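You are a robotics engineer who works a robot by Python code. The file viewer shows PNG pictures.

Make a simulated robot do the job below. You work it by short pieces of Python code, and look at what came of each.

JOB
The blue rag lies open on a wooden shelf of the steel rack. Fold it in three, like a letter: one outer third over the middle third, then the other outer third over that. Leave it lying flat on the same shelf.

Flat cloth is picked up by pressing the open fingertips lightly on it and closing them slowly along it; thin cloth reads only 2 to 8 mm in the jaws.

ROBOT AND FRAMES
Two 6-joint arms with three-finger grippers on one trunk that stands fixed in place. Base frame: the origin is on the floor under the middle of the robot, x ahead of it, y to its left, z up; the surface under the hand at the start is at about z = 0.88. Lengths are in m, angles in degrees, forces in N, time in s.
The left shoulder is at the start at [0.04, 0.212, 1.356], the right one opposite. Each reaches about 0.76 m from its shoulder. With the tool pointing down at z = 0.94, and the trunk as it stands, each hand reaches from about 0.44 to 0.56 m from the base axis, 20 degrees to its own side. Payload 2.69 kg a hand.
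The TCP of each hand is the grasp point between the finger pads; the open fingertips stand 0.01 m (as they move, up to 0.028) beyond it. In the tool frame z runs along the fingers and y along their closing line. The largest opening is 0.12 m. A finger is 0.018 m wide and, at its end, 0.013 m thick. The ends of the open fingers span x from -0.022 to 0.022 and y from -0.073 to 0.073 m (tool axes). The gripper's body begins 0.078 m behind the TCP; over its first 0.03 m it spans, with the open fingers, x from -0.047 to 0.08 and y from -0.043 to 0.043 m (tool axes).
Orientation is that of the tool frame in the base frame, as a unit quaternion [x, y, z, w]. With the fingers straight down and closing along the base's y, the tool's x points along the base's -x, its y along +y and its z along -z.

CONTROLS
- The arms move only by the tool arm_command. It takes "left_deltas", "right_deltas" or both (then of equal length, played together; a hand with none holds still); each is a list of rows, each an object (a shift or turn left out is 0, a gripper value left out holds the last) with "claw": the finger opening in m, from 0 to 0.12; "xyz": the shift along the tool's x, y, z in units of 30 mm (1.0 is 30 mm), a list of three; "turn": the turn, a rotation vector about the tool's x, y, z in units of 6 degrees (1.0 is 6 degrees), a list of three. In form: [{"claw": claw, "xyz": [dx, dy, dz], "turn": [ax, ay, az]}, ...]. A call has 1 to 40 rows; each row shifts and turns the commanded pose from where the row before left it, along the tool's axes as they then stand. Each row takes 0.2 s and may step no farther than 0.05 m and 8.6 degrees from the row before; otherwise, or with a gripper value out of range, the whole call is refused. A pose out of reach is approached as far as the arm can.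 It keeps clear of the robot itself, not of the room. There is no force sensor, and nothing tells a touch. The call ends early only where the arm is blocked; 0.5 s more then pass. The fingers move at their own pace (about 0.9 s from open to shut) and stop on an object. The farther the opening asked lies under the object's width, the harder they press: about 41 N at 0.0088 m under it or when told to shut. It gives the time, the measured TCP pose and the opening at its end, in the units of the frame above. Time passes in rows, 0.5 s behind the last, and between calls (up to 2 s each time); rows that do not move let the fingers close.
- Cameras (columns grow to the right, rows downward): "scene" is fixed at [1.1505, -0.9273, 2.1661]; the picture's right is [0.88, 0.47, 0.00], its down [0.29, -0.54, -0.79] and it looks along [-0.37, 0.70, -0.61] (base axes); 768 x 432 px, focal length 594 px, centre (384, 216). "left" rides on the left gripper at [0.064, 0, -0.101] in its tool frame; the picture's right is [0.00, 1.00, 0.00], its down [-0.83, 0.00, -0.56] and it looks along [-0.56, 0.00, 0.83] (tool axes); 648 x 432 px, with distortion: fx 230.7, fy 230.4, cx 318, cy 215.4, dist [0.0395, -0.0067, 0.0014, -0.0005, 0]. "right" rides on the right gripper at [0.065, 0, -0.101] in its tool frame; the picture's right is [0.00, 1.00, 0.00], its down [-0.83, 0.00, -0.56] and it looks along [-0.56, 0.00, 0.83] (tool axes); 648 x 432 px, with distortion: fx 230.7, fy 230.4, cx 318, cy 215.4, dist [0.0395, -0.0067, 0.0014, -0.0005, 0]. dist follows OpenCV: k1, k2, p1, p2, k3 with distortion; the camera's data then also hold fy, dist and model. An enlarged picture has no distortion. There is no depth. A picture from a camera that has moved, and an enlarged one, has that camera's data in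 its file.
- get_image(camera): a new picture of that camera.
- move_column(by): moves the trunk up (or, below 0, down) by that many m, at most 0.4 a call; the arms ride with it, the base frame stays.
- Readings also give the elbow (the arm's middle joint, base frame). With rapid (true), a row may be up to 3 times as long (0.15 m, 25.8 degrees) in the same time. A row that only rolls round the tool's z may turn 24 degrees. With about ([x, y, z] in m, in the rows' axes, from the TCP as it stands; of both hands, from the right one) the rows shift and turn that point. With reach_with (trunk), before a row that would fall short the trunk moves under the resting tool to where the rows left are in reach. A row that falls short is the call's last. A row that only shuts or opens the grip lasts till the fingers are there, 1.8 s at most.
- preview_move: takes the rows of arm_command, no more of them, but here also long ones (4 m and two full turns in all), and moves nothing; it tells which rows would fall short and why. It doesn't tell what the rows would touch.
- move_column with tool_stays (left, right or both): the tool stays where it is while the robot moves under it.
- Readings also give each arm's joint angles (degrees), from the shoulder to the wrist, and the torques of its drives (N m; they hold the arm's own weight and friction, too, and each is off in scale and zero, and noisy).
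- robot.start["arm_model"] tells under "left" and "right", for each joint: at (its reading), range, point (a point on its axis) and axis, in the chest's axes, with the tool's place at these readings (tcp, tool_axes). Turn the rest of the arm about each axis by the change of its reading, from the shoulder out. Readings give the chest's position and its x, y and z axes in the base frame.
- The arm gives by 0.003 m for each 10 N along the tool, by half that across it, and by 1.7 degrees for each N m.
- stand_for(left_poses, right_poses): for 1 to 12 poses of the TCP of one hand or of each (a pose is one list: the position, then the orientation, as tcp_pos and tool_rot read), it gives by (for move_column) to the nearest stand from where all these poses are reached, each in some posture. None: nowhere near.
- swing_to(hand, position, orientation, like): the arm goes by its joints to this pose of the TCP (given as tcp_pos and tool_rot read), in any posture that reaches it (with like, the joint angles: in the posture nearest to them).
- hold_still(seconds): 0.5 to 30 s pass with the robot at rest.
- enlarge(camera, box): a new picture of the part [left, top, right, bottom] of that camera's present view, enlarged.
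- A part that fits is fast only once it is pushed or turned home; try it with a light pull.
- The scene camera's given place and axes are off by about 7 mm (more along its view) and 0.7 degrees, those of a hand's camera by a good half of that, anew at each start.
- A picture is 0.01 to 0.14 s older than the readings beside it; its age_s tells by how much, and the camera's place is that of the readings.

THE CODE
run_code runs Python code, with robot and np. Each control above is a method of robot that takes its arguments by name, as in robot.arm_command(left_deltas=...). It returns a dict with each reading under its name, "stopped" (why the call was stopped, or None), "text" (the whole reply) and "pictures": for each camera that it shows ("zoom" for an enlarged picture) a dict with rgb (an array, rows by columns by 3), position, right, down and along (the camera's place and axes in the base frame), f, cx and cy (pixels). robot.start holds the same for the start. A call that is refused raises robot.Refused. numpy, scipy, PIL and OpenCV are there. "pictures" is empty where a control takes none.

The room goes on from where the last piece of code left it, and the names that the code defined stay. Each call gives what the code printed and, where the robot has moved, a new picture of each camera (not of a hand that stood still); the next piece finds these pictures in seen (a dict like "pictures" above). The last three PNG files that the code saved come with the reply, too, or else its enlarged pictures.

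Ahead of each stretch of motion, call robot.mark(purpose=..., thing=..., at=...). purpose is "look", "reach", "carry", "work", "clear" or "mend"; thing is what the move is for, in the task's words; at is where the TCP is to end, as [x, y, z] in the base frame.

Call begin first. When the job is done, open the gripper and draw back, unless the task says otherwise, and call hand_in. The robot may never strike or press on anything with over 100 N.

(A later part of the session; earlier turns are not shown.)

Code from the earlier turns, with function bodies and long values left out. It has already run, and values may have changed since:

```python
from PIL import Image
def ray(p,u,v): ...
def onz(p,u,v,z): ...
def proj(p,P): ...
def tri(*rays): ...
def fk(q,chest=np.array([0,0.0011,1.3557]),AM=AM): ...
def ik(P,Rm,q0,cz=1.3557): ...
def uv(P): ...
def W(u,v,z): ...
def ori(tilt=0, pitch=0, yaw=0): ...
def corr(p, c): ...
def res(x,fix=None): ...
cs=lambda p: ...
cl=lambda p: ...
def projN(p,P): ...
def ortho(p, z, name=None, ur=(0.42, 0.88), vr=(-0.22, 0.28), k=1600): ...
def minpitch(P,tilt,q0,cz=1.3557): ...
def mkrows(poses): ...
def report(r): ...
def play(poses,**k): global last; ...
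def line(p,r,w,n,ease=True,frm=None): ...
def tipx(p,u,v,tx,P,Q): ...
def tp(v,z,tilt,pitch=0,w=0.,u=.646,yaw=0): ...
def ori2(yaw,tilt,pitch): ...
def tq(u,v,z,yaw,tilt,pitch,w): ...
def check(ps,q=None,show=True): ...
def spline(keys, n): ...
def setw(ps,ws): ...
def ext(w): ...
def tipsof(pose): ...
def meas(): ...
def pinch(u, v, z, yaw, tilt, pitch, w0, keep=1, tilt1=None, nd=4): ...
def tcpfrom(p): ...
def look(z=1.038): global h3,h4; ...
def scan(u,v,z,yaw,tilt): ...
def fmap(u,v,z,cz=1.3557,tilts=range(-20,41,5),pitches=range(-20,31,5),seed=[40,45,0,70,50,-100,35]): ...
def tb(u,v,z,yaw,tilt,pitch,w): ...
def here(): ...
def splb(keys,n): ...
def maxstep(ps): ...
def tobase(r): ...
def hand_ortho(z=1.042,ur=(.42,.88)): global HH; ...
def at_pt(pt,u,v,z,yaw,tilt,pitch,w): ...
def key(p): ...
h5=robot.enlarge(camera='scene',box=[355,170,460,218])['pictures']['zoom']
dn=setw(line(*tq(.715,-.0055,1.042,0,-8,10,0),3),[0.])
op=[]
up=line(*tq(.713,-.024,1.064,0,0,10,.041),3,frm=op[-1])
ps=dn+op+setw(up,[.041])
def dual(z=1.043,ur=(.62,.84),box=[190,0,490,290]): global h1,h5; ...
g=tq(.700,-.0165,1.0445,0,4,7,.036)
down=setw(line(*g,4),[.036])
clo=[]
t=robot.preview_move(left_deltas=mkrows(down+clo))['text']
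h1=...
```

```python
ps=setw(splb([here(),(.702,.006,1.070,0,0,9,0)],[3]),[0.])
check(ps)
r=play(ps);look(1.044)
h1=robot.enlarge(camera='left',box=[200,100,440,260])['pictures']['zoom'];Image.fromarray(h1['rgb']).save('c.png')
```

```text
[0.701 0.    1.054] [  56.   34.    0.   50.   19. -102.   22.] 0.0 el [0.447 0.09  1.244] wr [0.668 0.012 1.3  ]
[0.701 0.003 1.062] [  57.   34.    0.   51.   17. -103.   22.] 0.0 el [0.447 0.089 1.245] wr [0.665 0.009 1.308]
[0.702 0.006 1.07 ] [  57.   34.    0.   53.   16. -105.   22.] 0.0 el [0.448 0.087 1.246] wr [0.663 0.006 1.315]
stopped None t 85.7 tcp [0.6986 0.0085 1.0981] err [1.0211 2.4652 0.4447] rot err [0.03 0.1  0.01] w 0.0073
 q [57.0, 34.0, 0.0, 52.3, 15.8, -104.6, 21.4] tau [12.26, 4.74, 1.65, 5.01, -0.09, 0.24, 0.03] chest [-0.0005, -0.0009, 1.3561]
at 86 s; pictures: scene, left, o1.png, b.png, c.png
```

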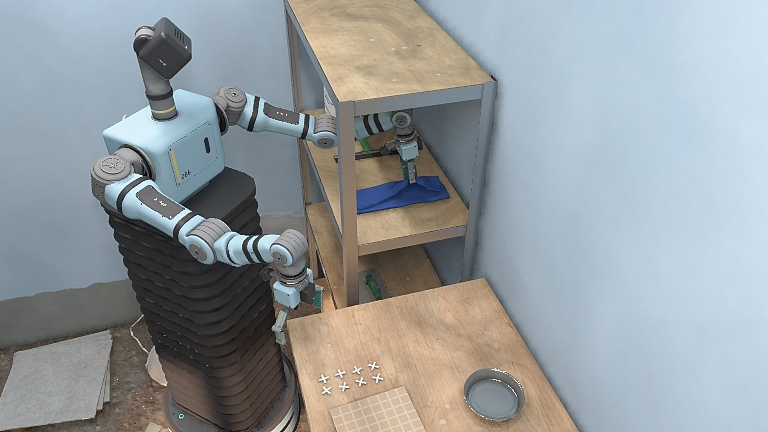

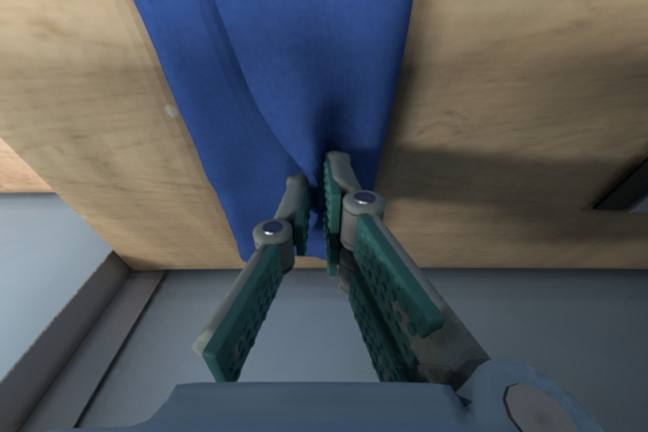

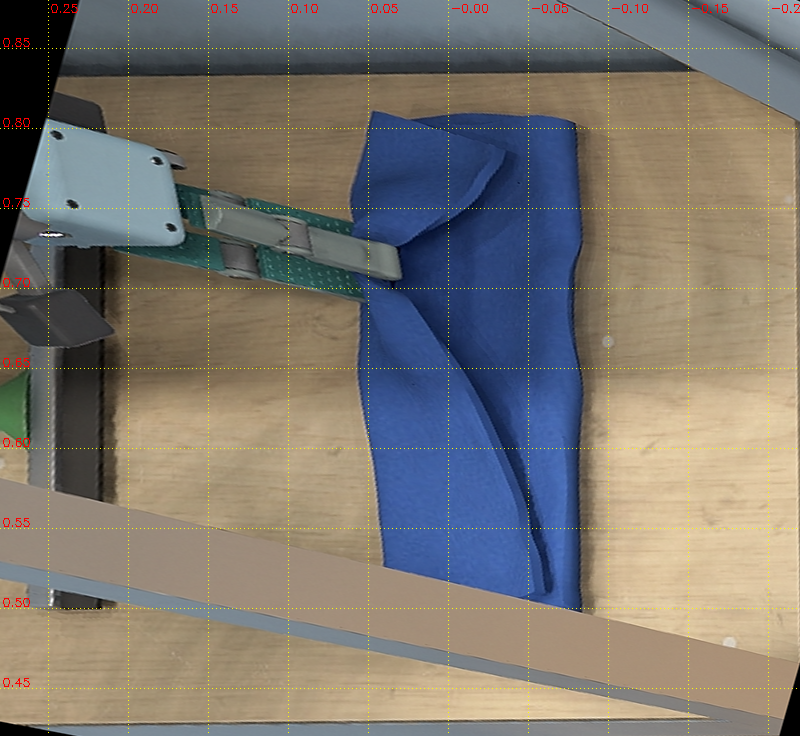

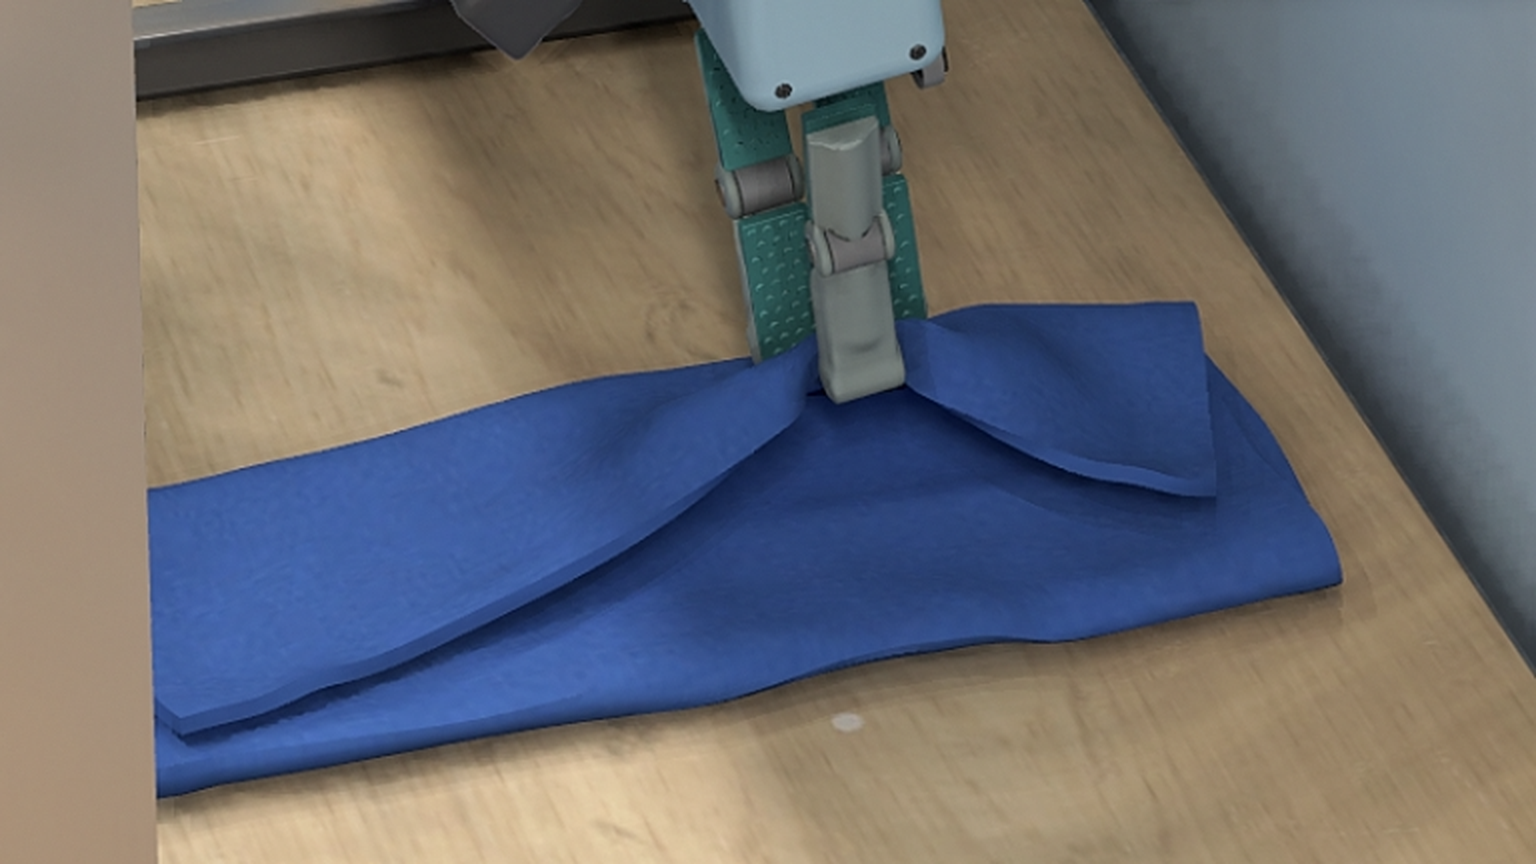

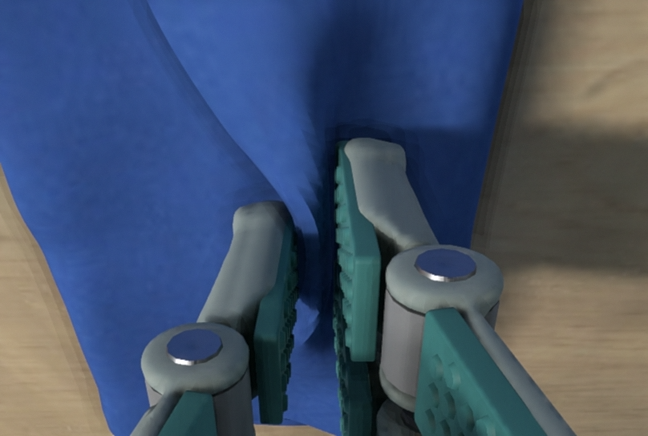

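```python
ps=setw(splb([here(),(.703,.006,1.086,0,-3,11,0),(.704,-.012,1.076,0,-6,12,0),(.704,-.026,1.050,0,-6,10,0)],[2,2,4]),[0.])
check(ps)
t=robot.preview_move(left_deltas=mkrows(ps))['text'];print(t)
```

```text
[0.702 0.006 1.082] [  58.   33.    0.   55.   13. -107.   22.] 0.0 el [0.448 0.084 1.247] wr [ 0.659 -0.     1.326]
[0.703 0.006 1.086] [  58.   32.    0.   56.   11. -107.   22.] 0.0 el [0.447 0.08  1.247] wr [ 0.656 -0.007  1.33 ]
[ 0.704 -0.002  1.082] [  58.   30.    0.   54.    7. -106.   21.] 0.0 el [0.445 0.068 1.247] wr [ 0.653 -0.022  1.325]
[ 0.704 -0.012  1.076] [  59.   28.    0.   52.    4. -105.   22.] 0.0 el [0.442 0.057 1.248] wr [ 0.652 -0.037  1.318]
[ 0.704 -0.017  1.07 ] [  60.   27.    0.   50.    3. -103.   22.] 0.0 el [0.441 0.053 1.248] wr [ 0.653 -0.043  1.312]
[ 0.704 -0.022  1.064] [  60.   26.    0.   48.    3. -102.   22.] 0.0 el [0.441 0.049 1.249] wr [ 0.654 -0.047  1.306]
[ 0.704 -0.025  1.057] [  61.   26.    0.   45.    3. -100.   22.] 0.0 el [0.441 0.045 1.253] wr [ 0.657 -0.05   1.3  ]
[ 0.704 -0.026  1.05 ] [ 62.  25.   0.  40.   2. -98.  22.] 0.0 el [0.442 0.042 1.258] wr [ 0.661 -0.052  1.293]
every row is in reach
at 86 s; pictures: scene
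```

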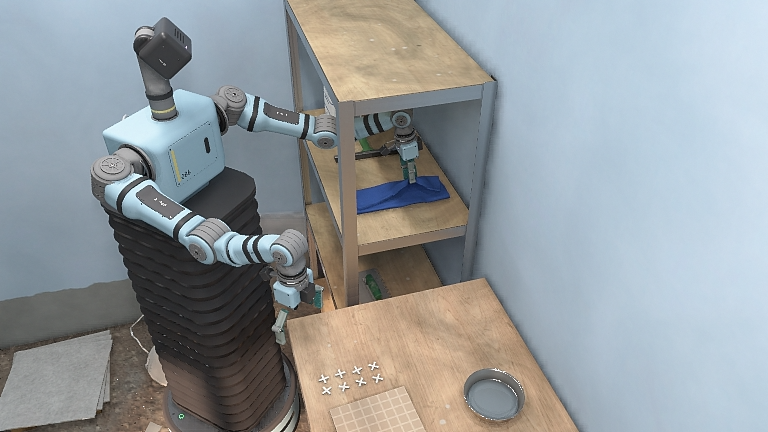

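```python
robot.mark(purpose='work',thing='blue rag',at=[float(a) for a in ps[-1][0]])
r=play(ps);look(1.044)
hand_ortho(1.042,ur=(.6,.86))
```

```text
stopped None t 87.7 tcp [ 0.6988 -0.0265  1.0767] err [-0.353   2.4156 -0.7236] rot err [-0.43  0.18  0.13] w 0.0073
 q [62.6, 25.6, 0.0, 40.0, 2.0, -98.1, 21.8] tau [12.92, 2.54, 1.2, 5.74, 0.01, -0.01, 0.07] chest [-0.0005, -0.0008, 1.3561]
at 88 s; pictures: scene, left, o1.png, b.png, o2.png
```

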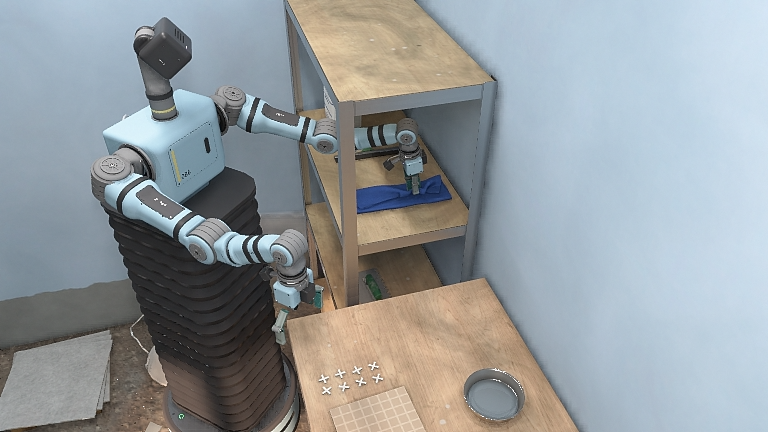

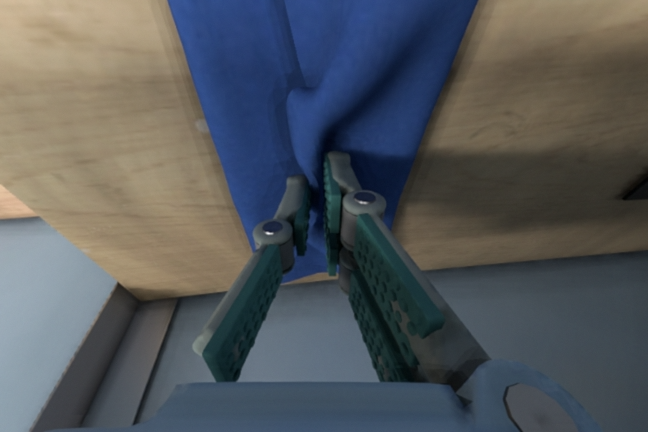

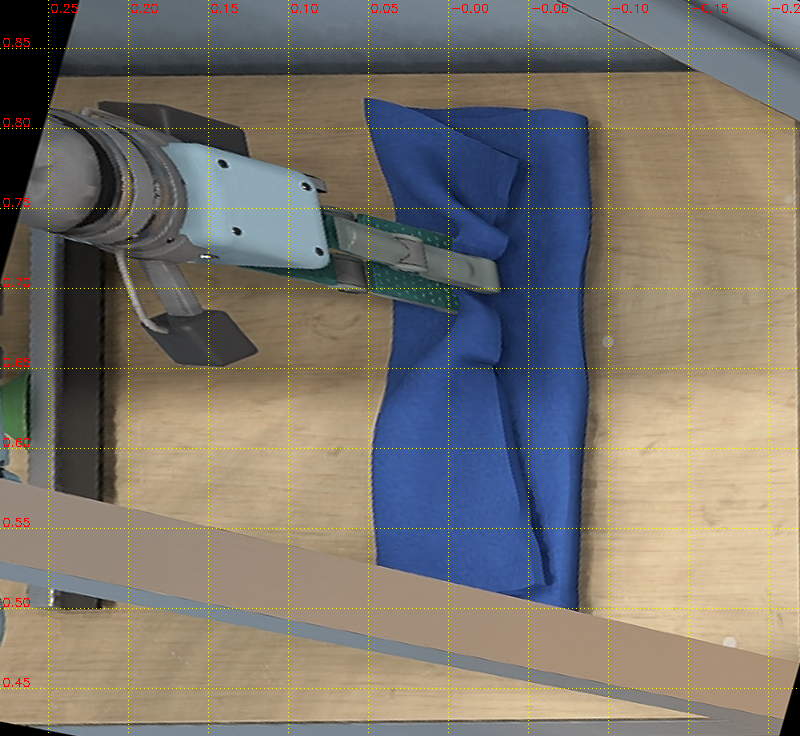

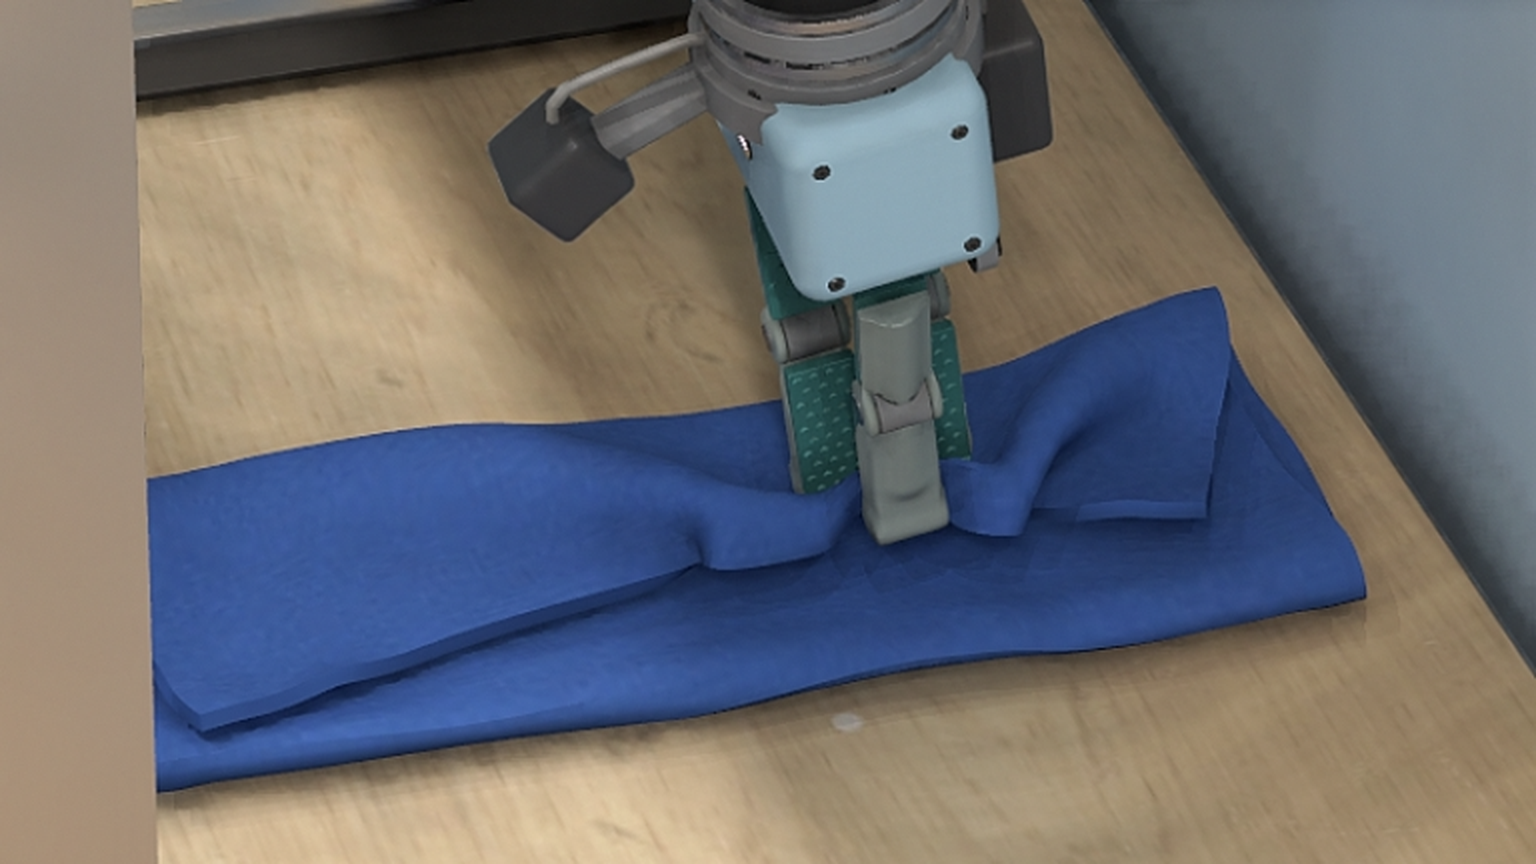

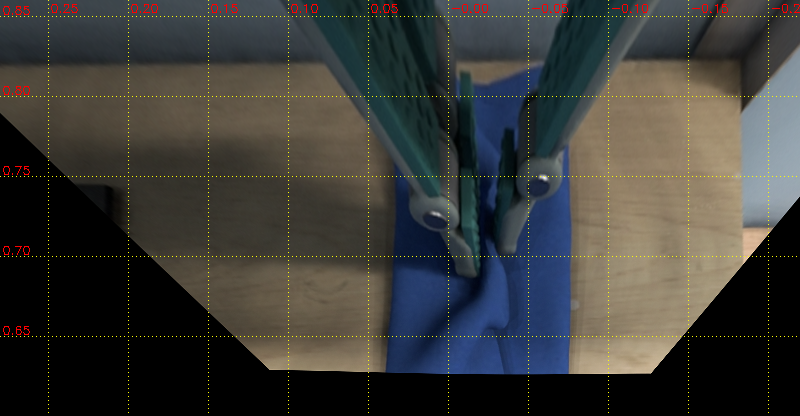

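```python
ps=setw(splb([here(),(.704,-.040,1.054,0,-3,10,0),(.704,-.046,1.085,0,4,12,0)],[3,3]),[.018,.032,.04])
check(ps)
t=robot.preview_move(left_deltas=mkrows(ps))['text'];print(t)
if t.startswith('every'):
    robot.mark(purpose='clear',thing='blue rag',at=[float(a) for a in ps[-1][0]])
    r=play(ps);look(1.044);dual()
```

```text
[ 0.704 -0.032  1.051] [ 63.  25.   0.  40.   2. -98.  22.] 0.0 el [0.442 0.039 1.26 ] wr [ 0.661 -0.055  1.294]
[ 0.704 -0.036  1.052] [ 63.  25.   0.  40.   3. -97.  23.] 0.0 el [0.442 0.039 1.261] wr [ 0.661 -0.055  1.296]
[ 0.704 -0.04   1.054] [ 63.  25.   0.  41.   5. -98.  23.] 0.0 el [0.443 0.041 1.26 ] wr [ 0.661 -0.053  1.298]
[ 0.704 -0.043  1.06 ] [ 62.  26.   0.  44.   7. -99.  23.] 0.0 el [0.443 0.045 1.257] wr [ 0.66  -0.048  1.304]
[ 0.704 -0.045  1.071] [  61.   27.    0.   48.   10. -101.   24.] 0.0 el [0.443 0.053 1.253] wr [ 0.656 -0.04   1.315]
[ 0.704 -0.046  1.085] [  59.   29.    0.   54.   14. -103.   26.] 0.0 el [0.444 0.063 1.249] wr [ 0.652 -0.029  1.327]
every row is in reach
stopped None t 89.3 tcp [ 0.697  -0.0433  1.1117] err [-1.1678  0.7707 -0.6214] rot err [-0.04 -0.16 -0.09] w 0.0394
 q [58.7, 29.4, 0.0, 54.6, 14.6, -103.2, 25.7] tau [13.48, 4.3, 1.51, 5.1, 0.17, 0.25, -0.04] chest [-0.001, -0.0007, 1.3561]
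at 89 s; pictures: scene, left, o1.png, b.png, c.png
```

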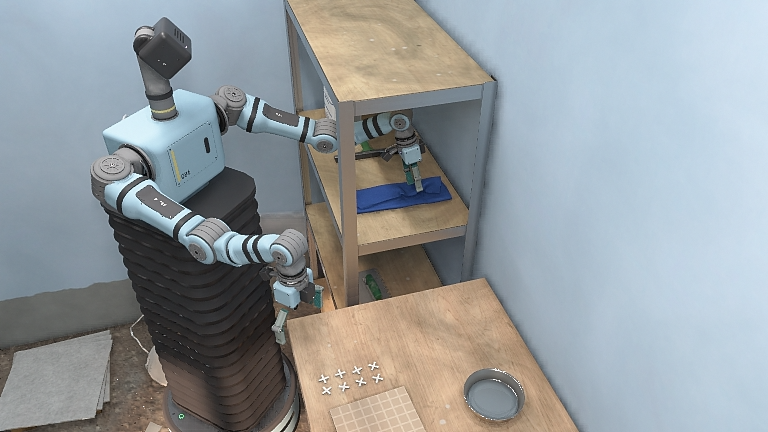

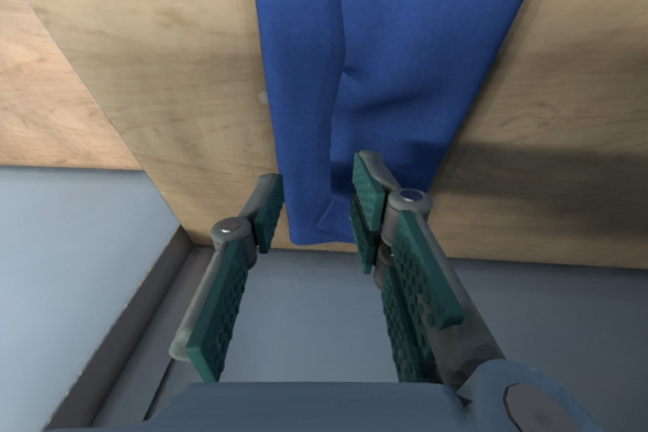

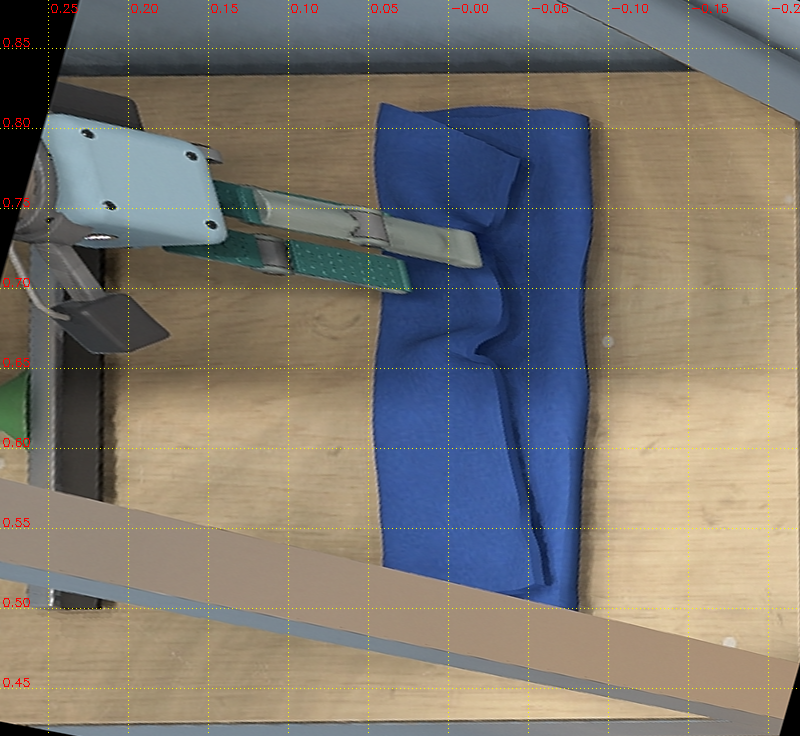

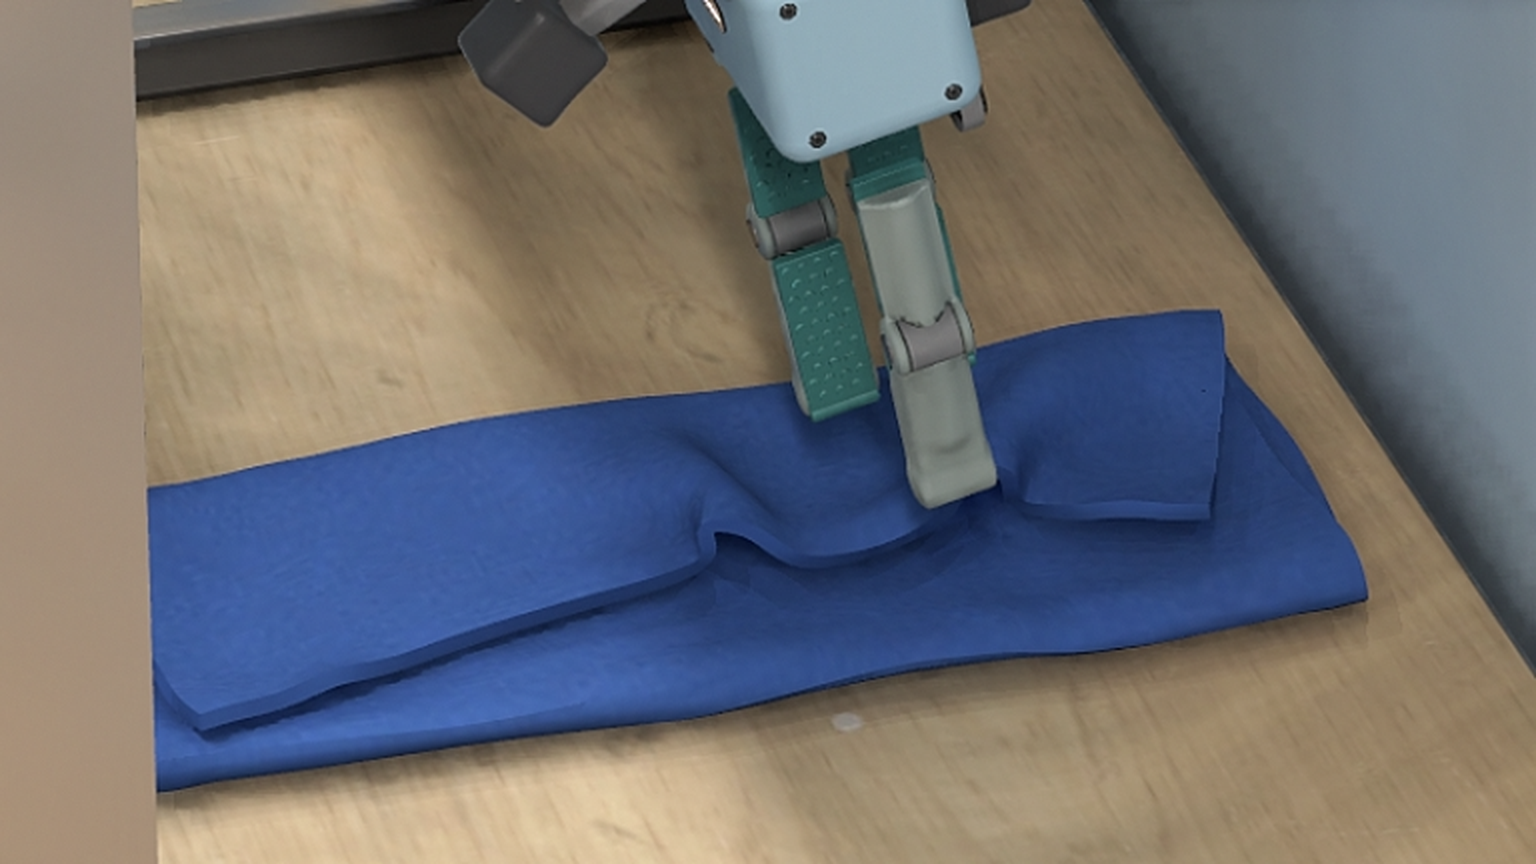

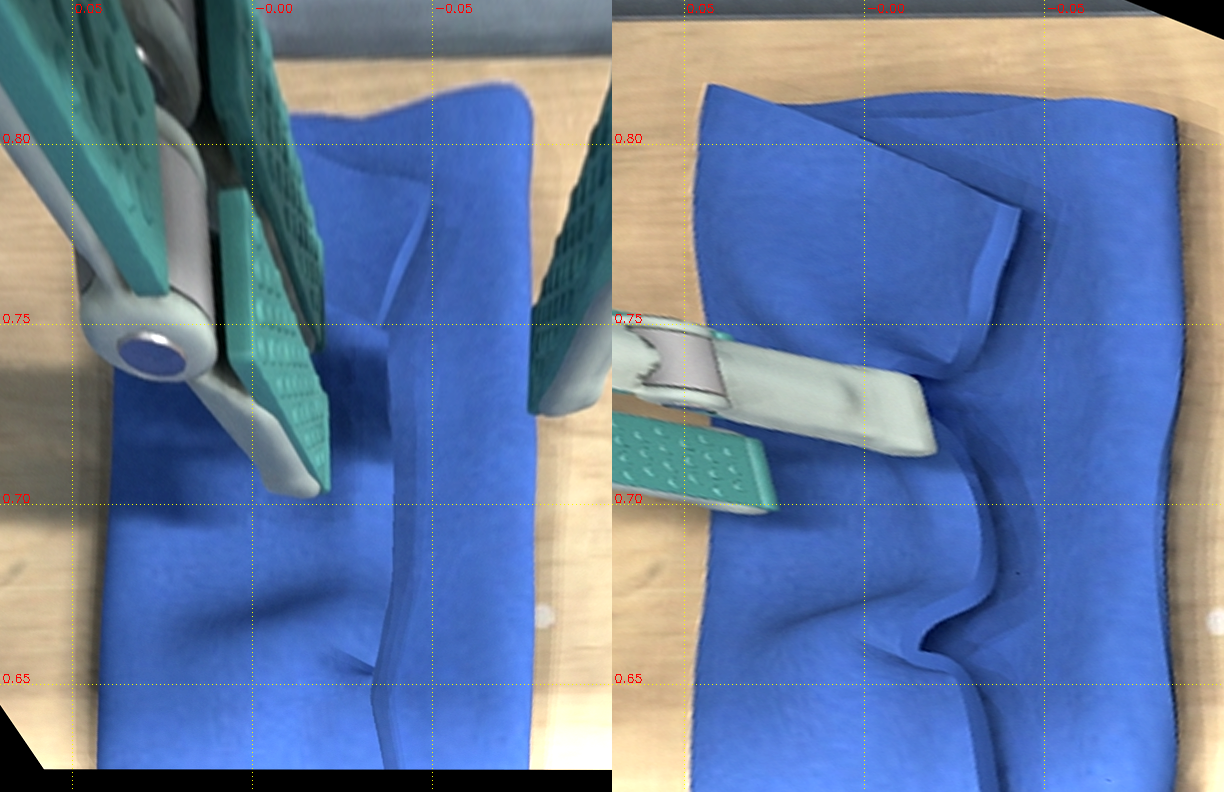

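```python
P,e=tri(ray(cl(h1),*proj(cl(h1),W(.79,-.05,1.043))),ray(cs(h5),*proj(cs(h5),W(.782,-.0435,1.043))));print('corner',uv(P),e)
g=tq(.780,-.0345,1.0485,-19,0,24,.036);gh=tq(.776,-.035,1.072,-19,0,24,.036)
print(tipsof(g))
ps=setw(splb([here(),key(gh)],[6]),[.036]);down=setw(line(*g,4,frm=gh),[.036])
clo=[];d=np.array([.326,.946])
for i,w in enumerate([.031,.026,.021,.016,.011,.006,0,0]):
    a=min(.036-w,.028)/2
    clo.append(tq(.780+d[0]*a,-.0345+d[1]*a,1.0485+.001*min(1,i/4),-19,0,24,w))
check([gh,g,clo[-1]]);print(maxstep(ps))
t=robot.preview_move(left_deltas=mkrows(ps+down+clo))['text'];print(t)
if t.startswith('every') and maxstep(ps)[1]<8.5:
    robot.mark(purpose='mend',thing='blue rag',at=[float(a) for a in g[0]])
    r=play(ps+down);look(1.044);print(tipsof(meas()))
    h1=robot.enlarge(camera='left',box=[200,100,440,260])['pictures']['zoom'];Image.fromarray(h1['rgb']).save('c.png')
```

```text
corner [ 0.7802 -0.0498  1.0494] [np.float64(0.0016349523098341003), np.float64(0.0016349523098340133)]
{'th_f': array([ 0.7662, -0.0488,  1.0453]), 'th_b': array([ 0.7817, -0.0541,  1.0526]), 'f1_f': array([ 0.7667, -0.0109,  1.04  ]), 'f1_b': array([ 0.7822, -0.0162,  1.0473]), 'f2_b': array([ 0.8047, -0.024 ,  1.0579])}
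[ 0.776 -0.035  1.072] [ 63.  31.   0.  37.  14. -80.   0.] 0.0 el [0.453 0.069 1.269] wr [ 0.68  -0.002  1.299]
[ 0.78  -0.035  1.048] [ 65.  31.   0.  29.  13. -73.  -2.] 0.0 el [0.453 0.065 1.273] wr [ 0.684 -0.002  1.275]
[ 0.785 -0.021  1.049] [ 65.  32.   0.  27.  14. -72.  -3.] 0.0 el [0.456 0.071 1.278] wr [0.689 0.012 1.276]
(np.float64(0.011670444203516452), np.float64(3.7937005795672745))
every row is in reach
stopped None t 91.8 tcp [ 0.7694 -0.0279  1.0737] err [ 0.2162  2.8553 -0.3793] rot err [-0.09  0.44  0.31] w 0.0356
 q [65.5, 31.0, 0.0, 27.8, 13.0, -72.6, -2.2] tau [12.5, 2.31, 1.46, 4.87, 0.15, 0.52, -0.01] chest [-0.0009, -0.0011, 1.3561]
{'th_f': array([ 0.7662, -0.0456,  1.0448]), 'th_b': array([ 0.7818, -0.051 ,  1.052 ]), 'f1_f': array([ 0.7667, -0.008 ,  1.0397]), 'f1_b': array([ 0.7823, -0.0135,  1.0469]), 'f2_b': array([ 0.8048, -0.0214,  1.0573])}
at 92 s; pictures: scene, left, o1.png, b.png, c.png
```

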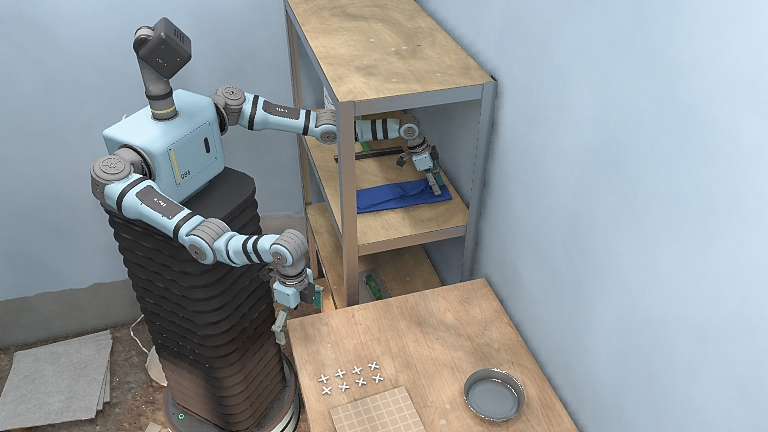

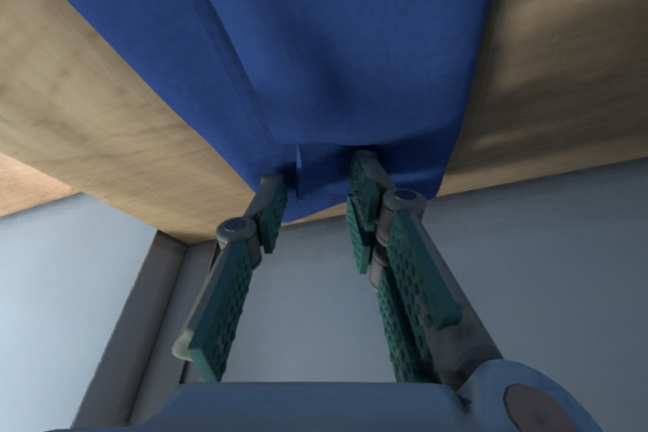

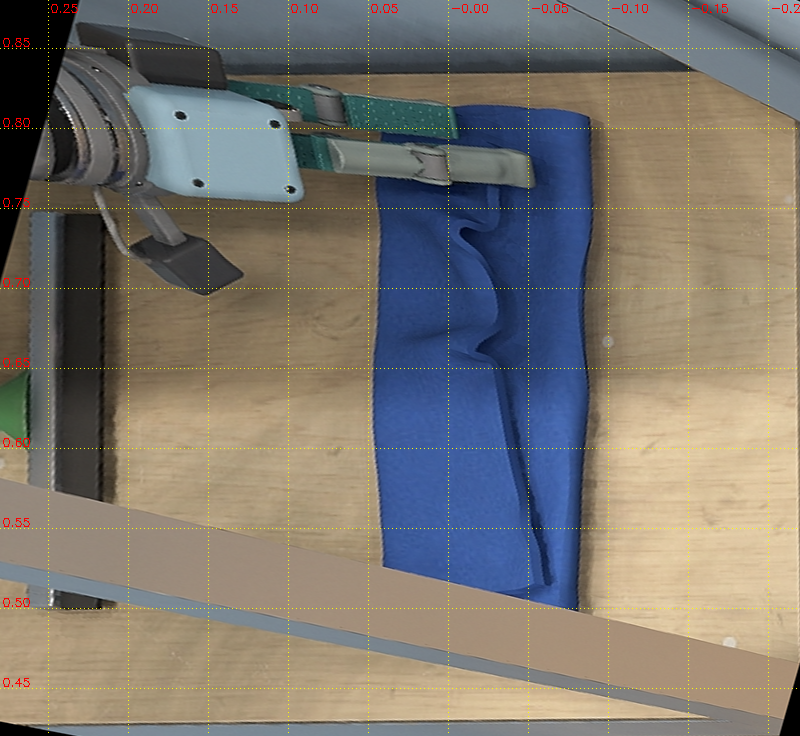

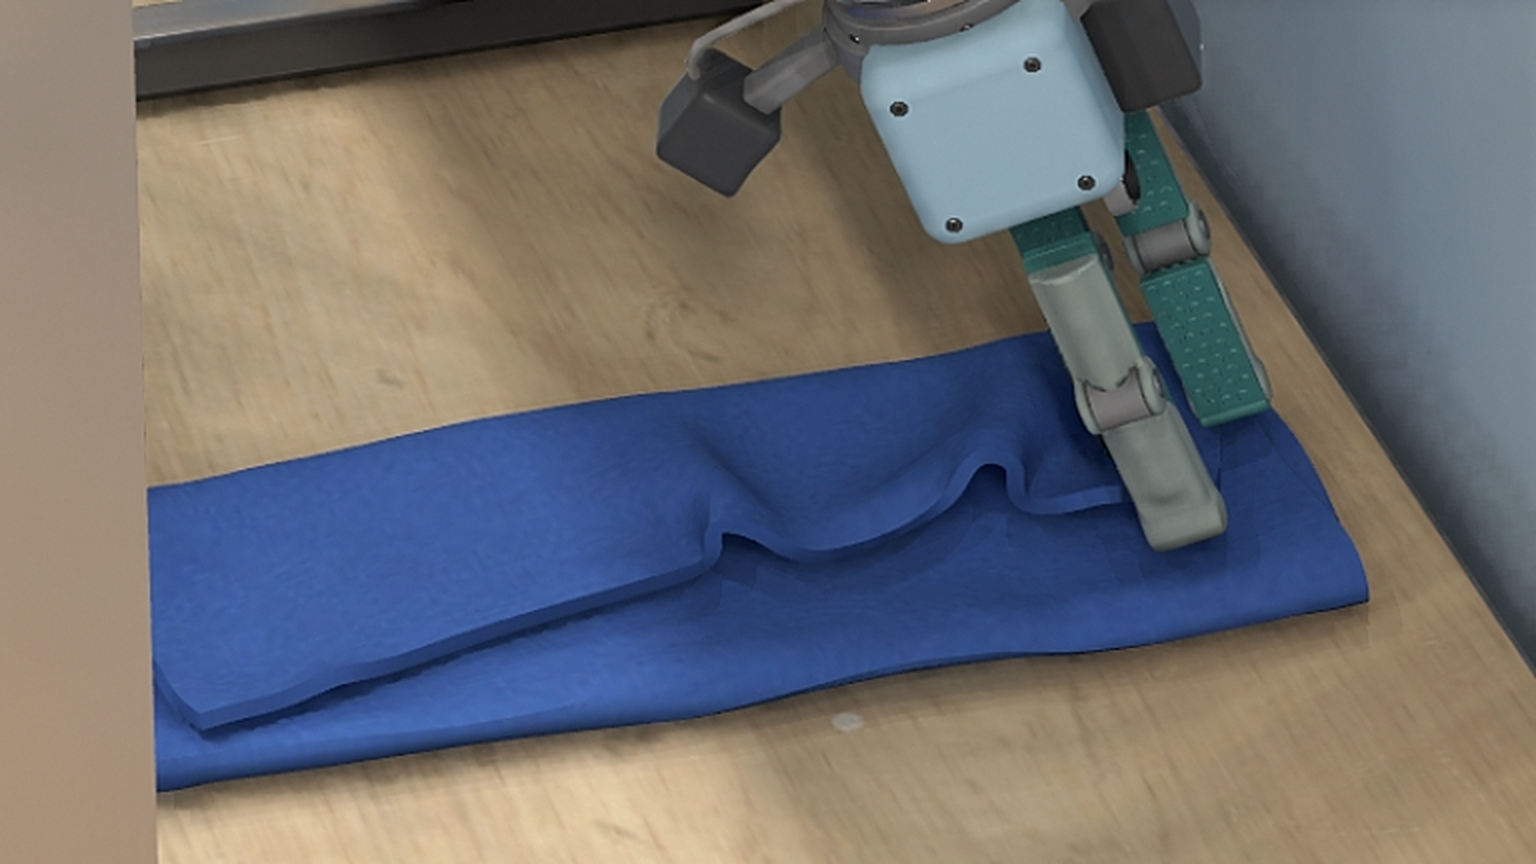

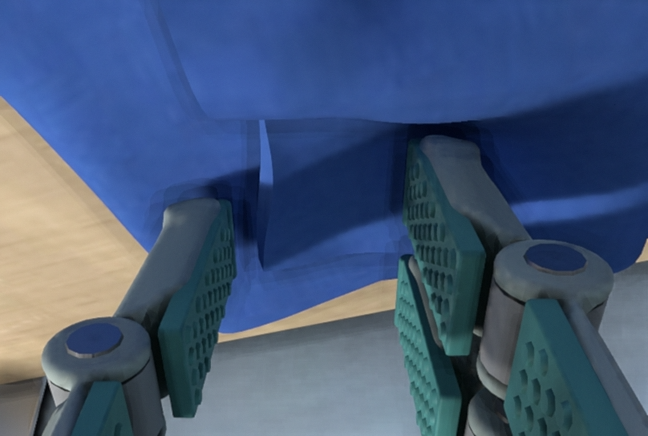

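```python
r=play(clo);look(1.044)
h1=robot.enlarge(camera='left',box=[200,100,440,260])['pictures']['zoom'];Image.fromarray(h1['rgb']).save('c.png')
```

```text
stopped None t 93.9 tcp [ 0.7744 -0.0147  1.0749] err [ 0.6522  2.8962 -0.1793] rot err [-0.19 -0.08  0.42] w 0.002
 q [65.1, 32.5, 0.0, 27.7, 14.3, -72.1, -3.7] tau [12.56, 2.34, 1.43, 5.49, 0.17, 0.44, 0.09] chest [-0.0008, -0.001, 1.3561]
at 94 s; pictures: scene, left, o1.png, b.png, c.png
```

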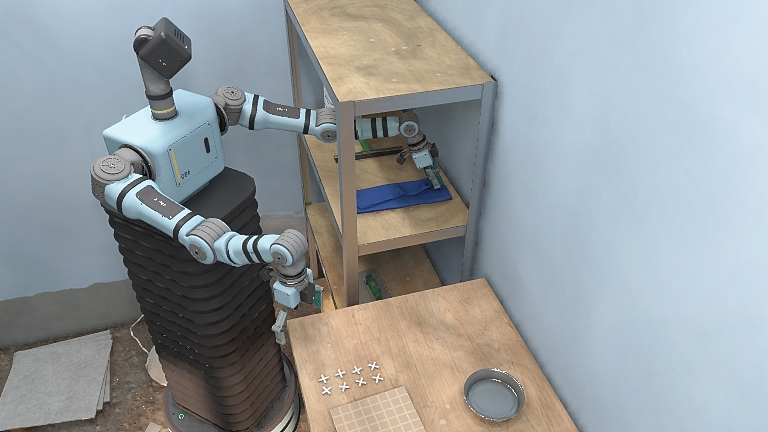

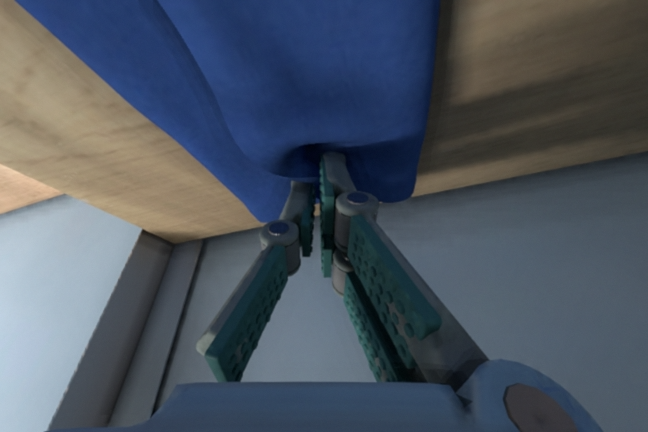

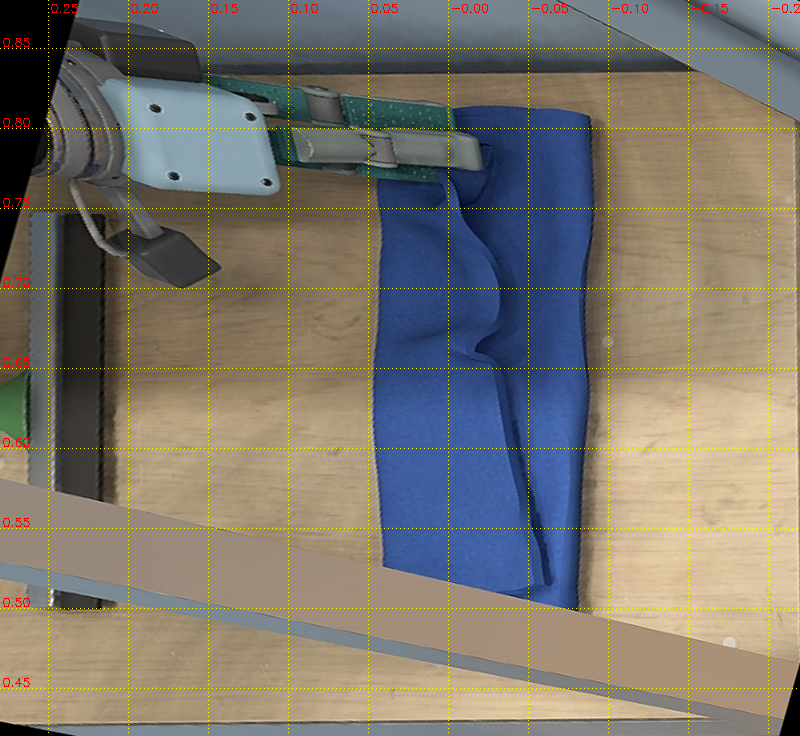

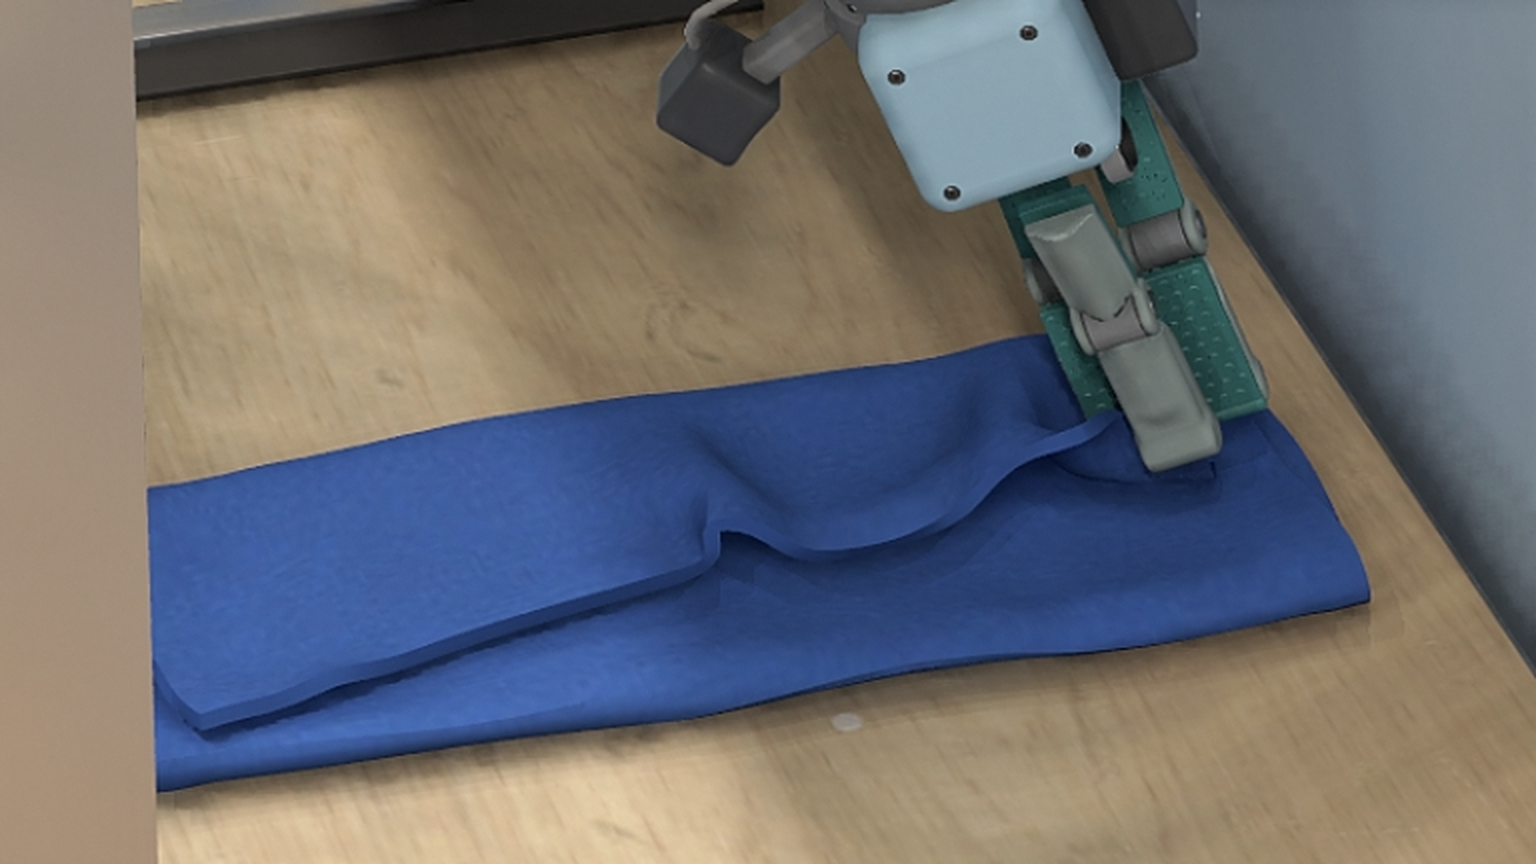

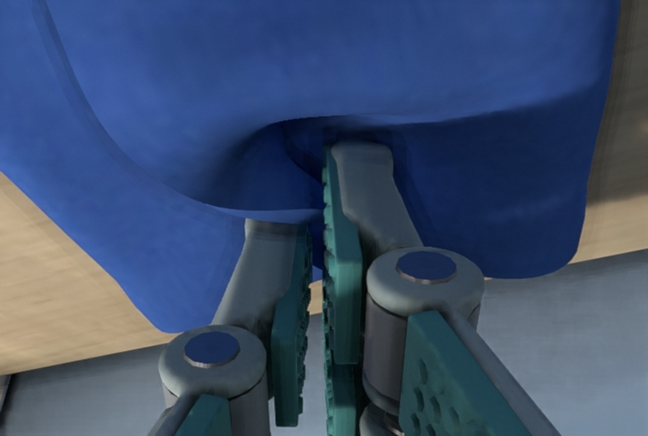

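```python
ps=setw(splb([here(),(.785,-.004,1.076,-10,9,22,0),(.776,.048,1.094,8,11,19,0),(.760,.096,1.074,26,12,15,0),(.754,.112,1.047,34,12,15,0)],[2,3,3,3]),[0.])
check(ps);print(maxstep(ps),tipsof((ps[-1][0],ps[-1][1],.002)))
t=robot.preview_move(left_deltas=mkrows(ps))['text'];print(t)
if t.startswith('every') and maxstep(ps)[1]<8.5:
    robot.mark(purpose='mend',thing='blue rag',at=[float(a) for a in ps[-1][0]])
    r=play(ps);look(1.04)
```

```text
[ 0.785 -0.014  1.065] [ 65.  34.   0.  31.  15. -76.   2.] 0.0 el [0.457 0.078 1.278] wr [0.69  0.02  1.292]
[ 0.785 -0.004  1.076] [ 65.  35.   0.  33.  17. -79.   7.] 0.0 el [0.459 0.086 1.28 ] wr [0.692 0.032 1.303]
[0.784 0.011 1.084] [ 64.  38.   0.  36.  20. -81.  11.] 0.0 el [0.46  0.098 1.28 ] wr [0.693 0.049 1.313]
[0.78  0.03  1.091] [ 63.  40.   0.  38.  23. -84.  16.] 0.0 el [0.461 0.113 1.279] wr [0.694 0.072 1.321]
[0.776 0.048 1.094] [ 62.  43.   0.  39.  26. -86.  21.] 0.0 el [0.461 0.127 1.28 ] wr [0.695 0.093 1.325]
[0.771 0.066 1.091] [ 61.  46.   0.  39.  29. -87.  26.] 0.0 el [0.461 0.14  1.28 ] wr [0.696 0.113 1.323]
[0.765 0.084 1.083] [ 59.  48.   0.  38.  32. -88.  31.] 0.0 el [0.46  0.151 1.279] wr [0.697 0.133 1.317]
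[0.76  0.096 1.074] [ 57.  49.   0.  38.  35. -88.  35.] 0.0 el [0.458 0.161 1.275] wr [0.696 0.146 1.309]
[0.757 0.104 1.066] [ 54.  50.   0.  40.  37. -87.  39.] 0.0 el [0.455 0.169 1.269] wr [0.693 0.154 1.301]
[0.755 0.11  1.057] [ 52.  51.   0.  40.  39. -86.  42.] 0.0 el [0.452 0.175 1.264] wr [0.691 0.159 1.292]
[0.754 0.112 1.047] [ 50.  51.   0.  40.  40. -84.  43.] 0.0 el [0.451 0.177 1.26 ] wr [0.69  0.162 1.282]
(np.float64(0.020630867371184514), np.float64(6.846225499757624)) {'th_f': array([0.7472, 0.106 , 1.0468]), 'th_b': array([0.7616, 0.1166, 1.0485]), 'f1_f': array([0.7357, 0.0998, 1.045 ]), 'f1_b': array([0.7502, 0.1105, 1.0467]), 'f2_b': array([0.771 , 0.1259, 1.0491])}
every row is in reach
stopped None t 96.7 tcp [0.7473 0.1197 1.0742] err [0.5962 2.0369 0.7451] rot err [-0.18 -0.19  0.21] w 0.002
 q [50.3, 51.4, 0.0, 39.9, 39.9, -84.3, 42.6] tau [10.23, 7.93, 1.71, 4.88, 0.36, 0.23, -0.02] chest [-0.0006, -0.0008, 1.3561]
at 97 s; pictures: scene, left, o1.png, b.png
```

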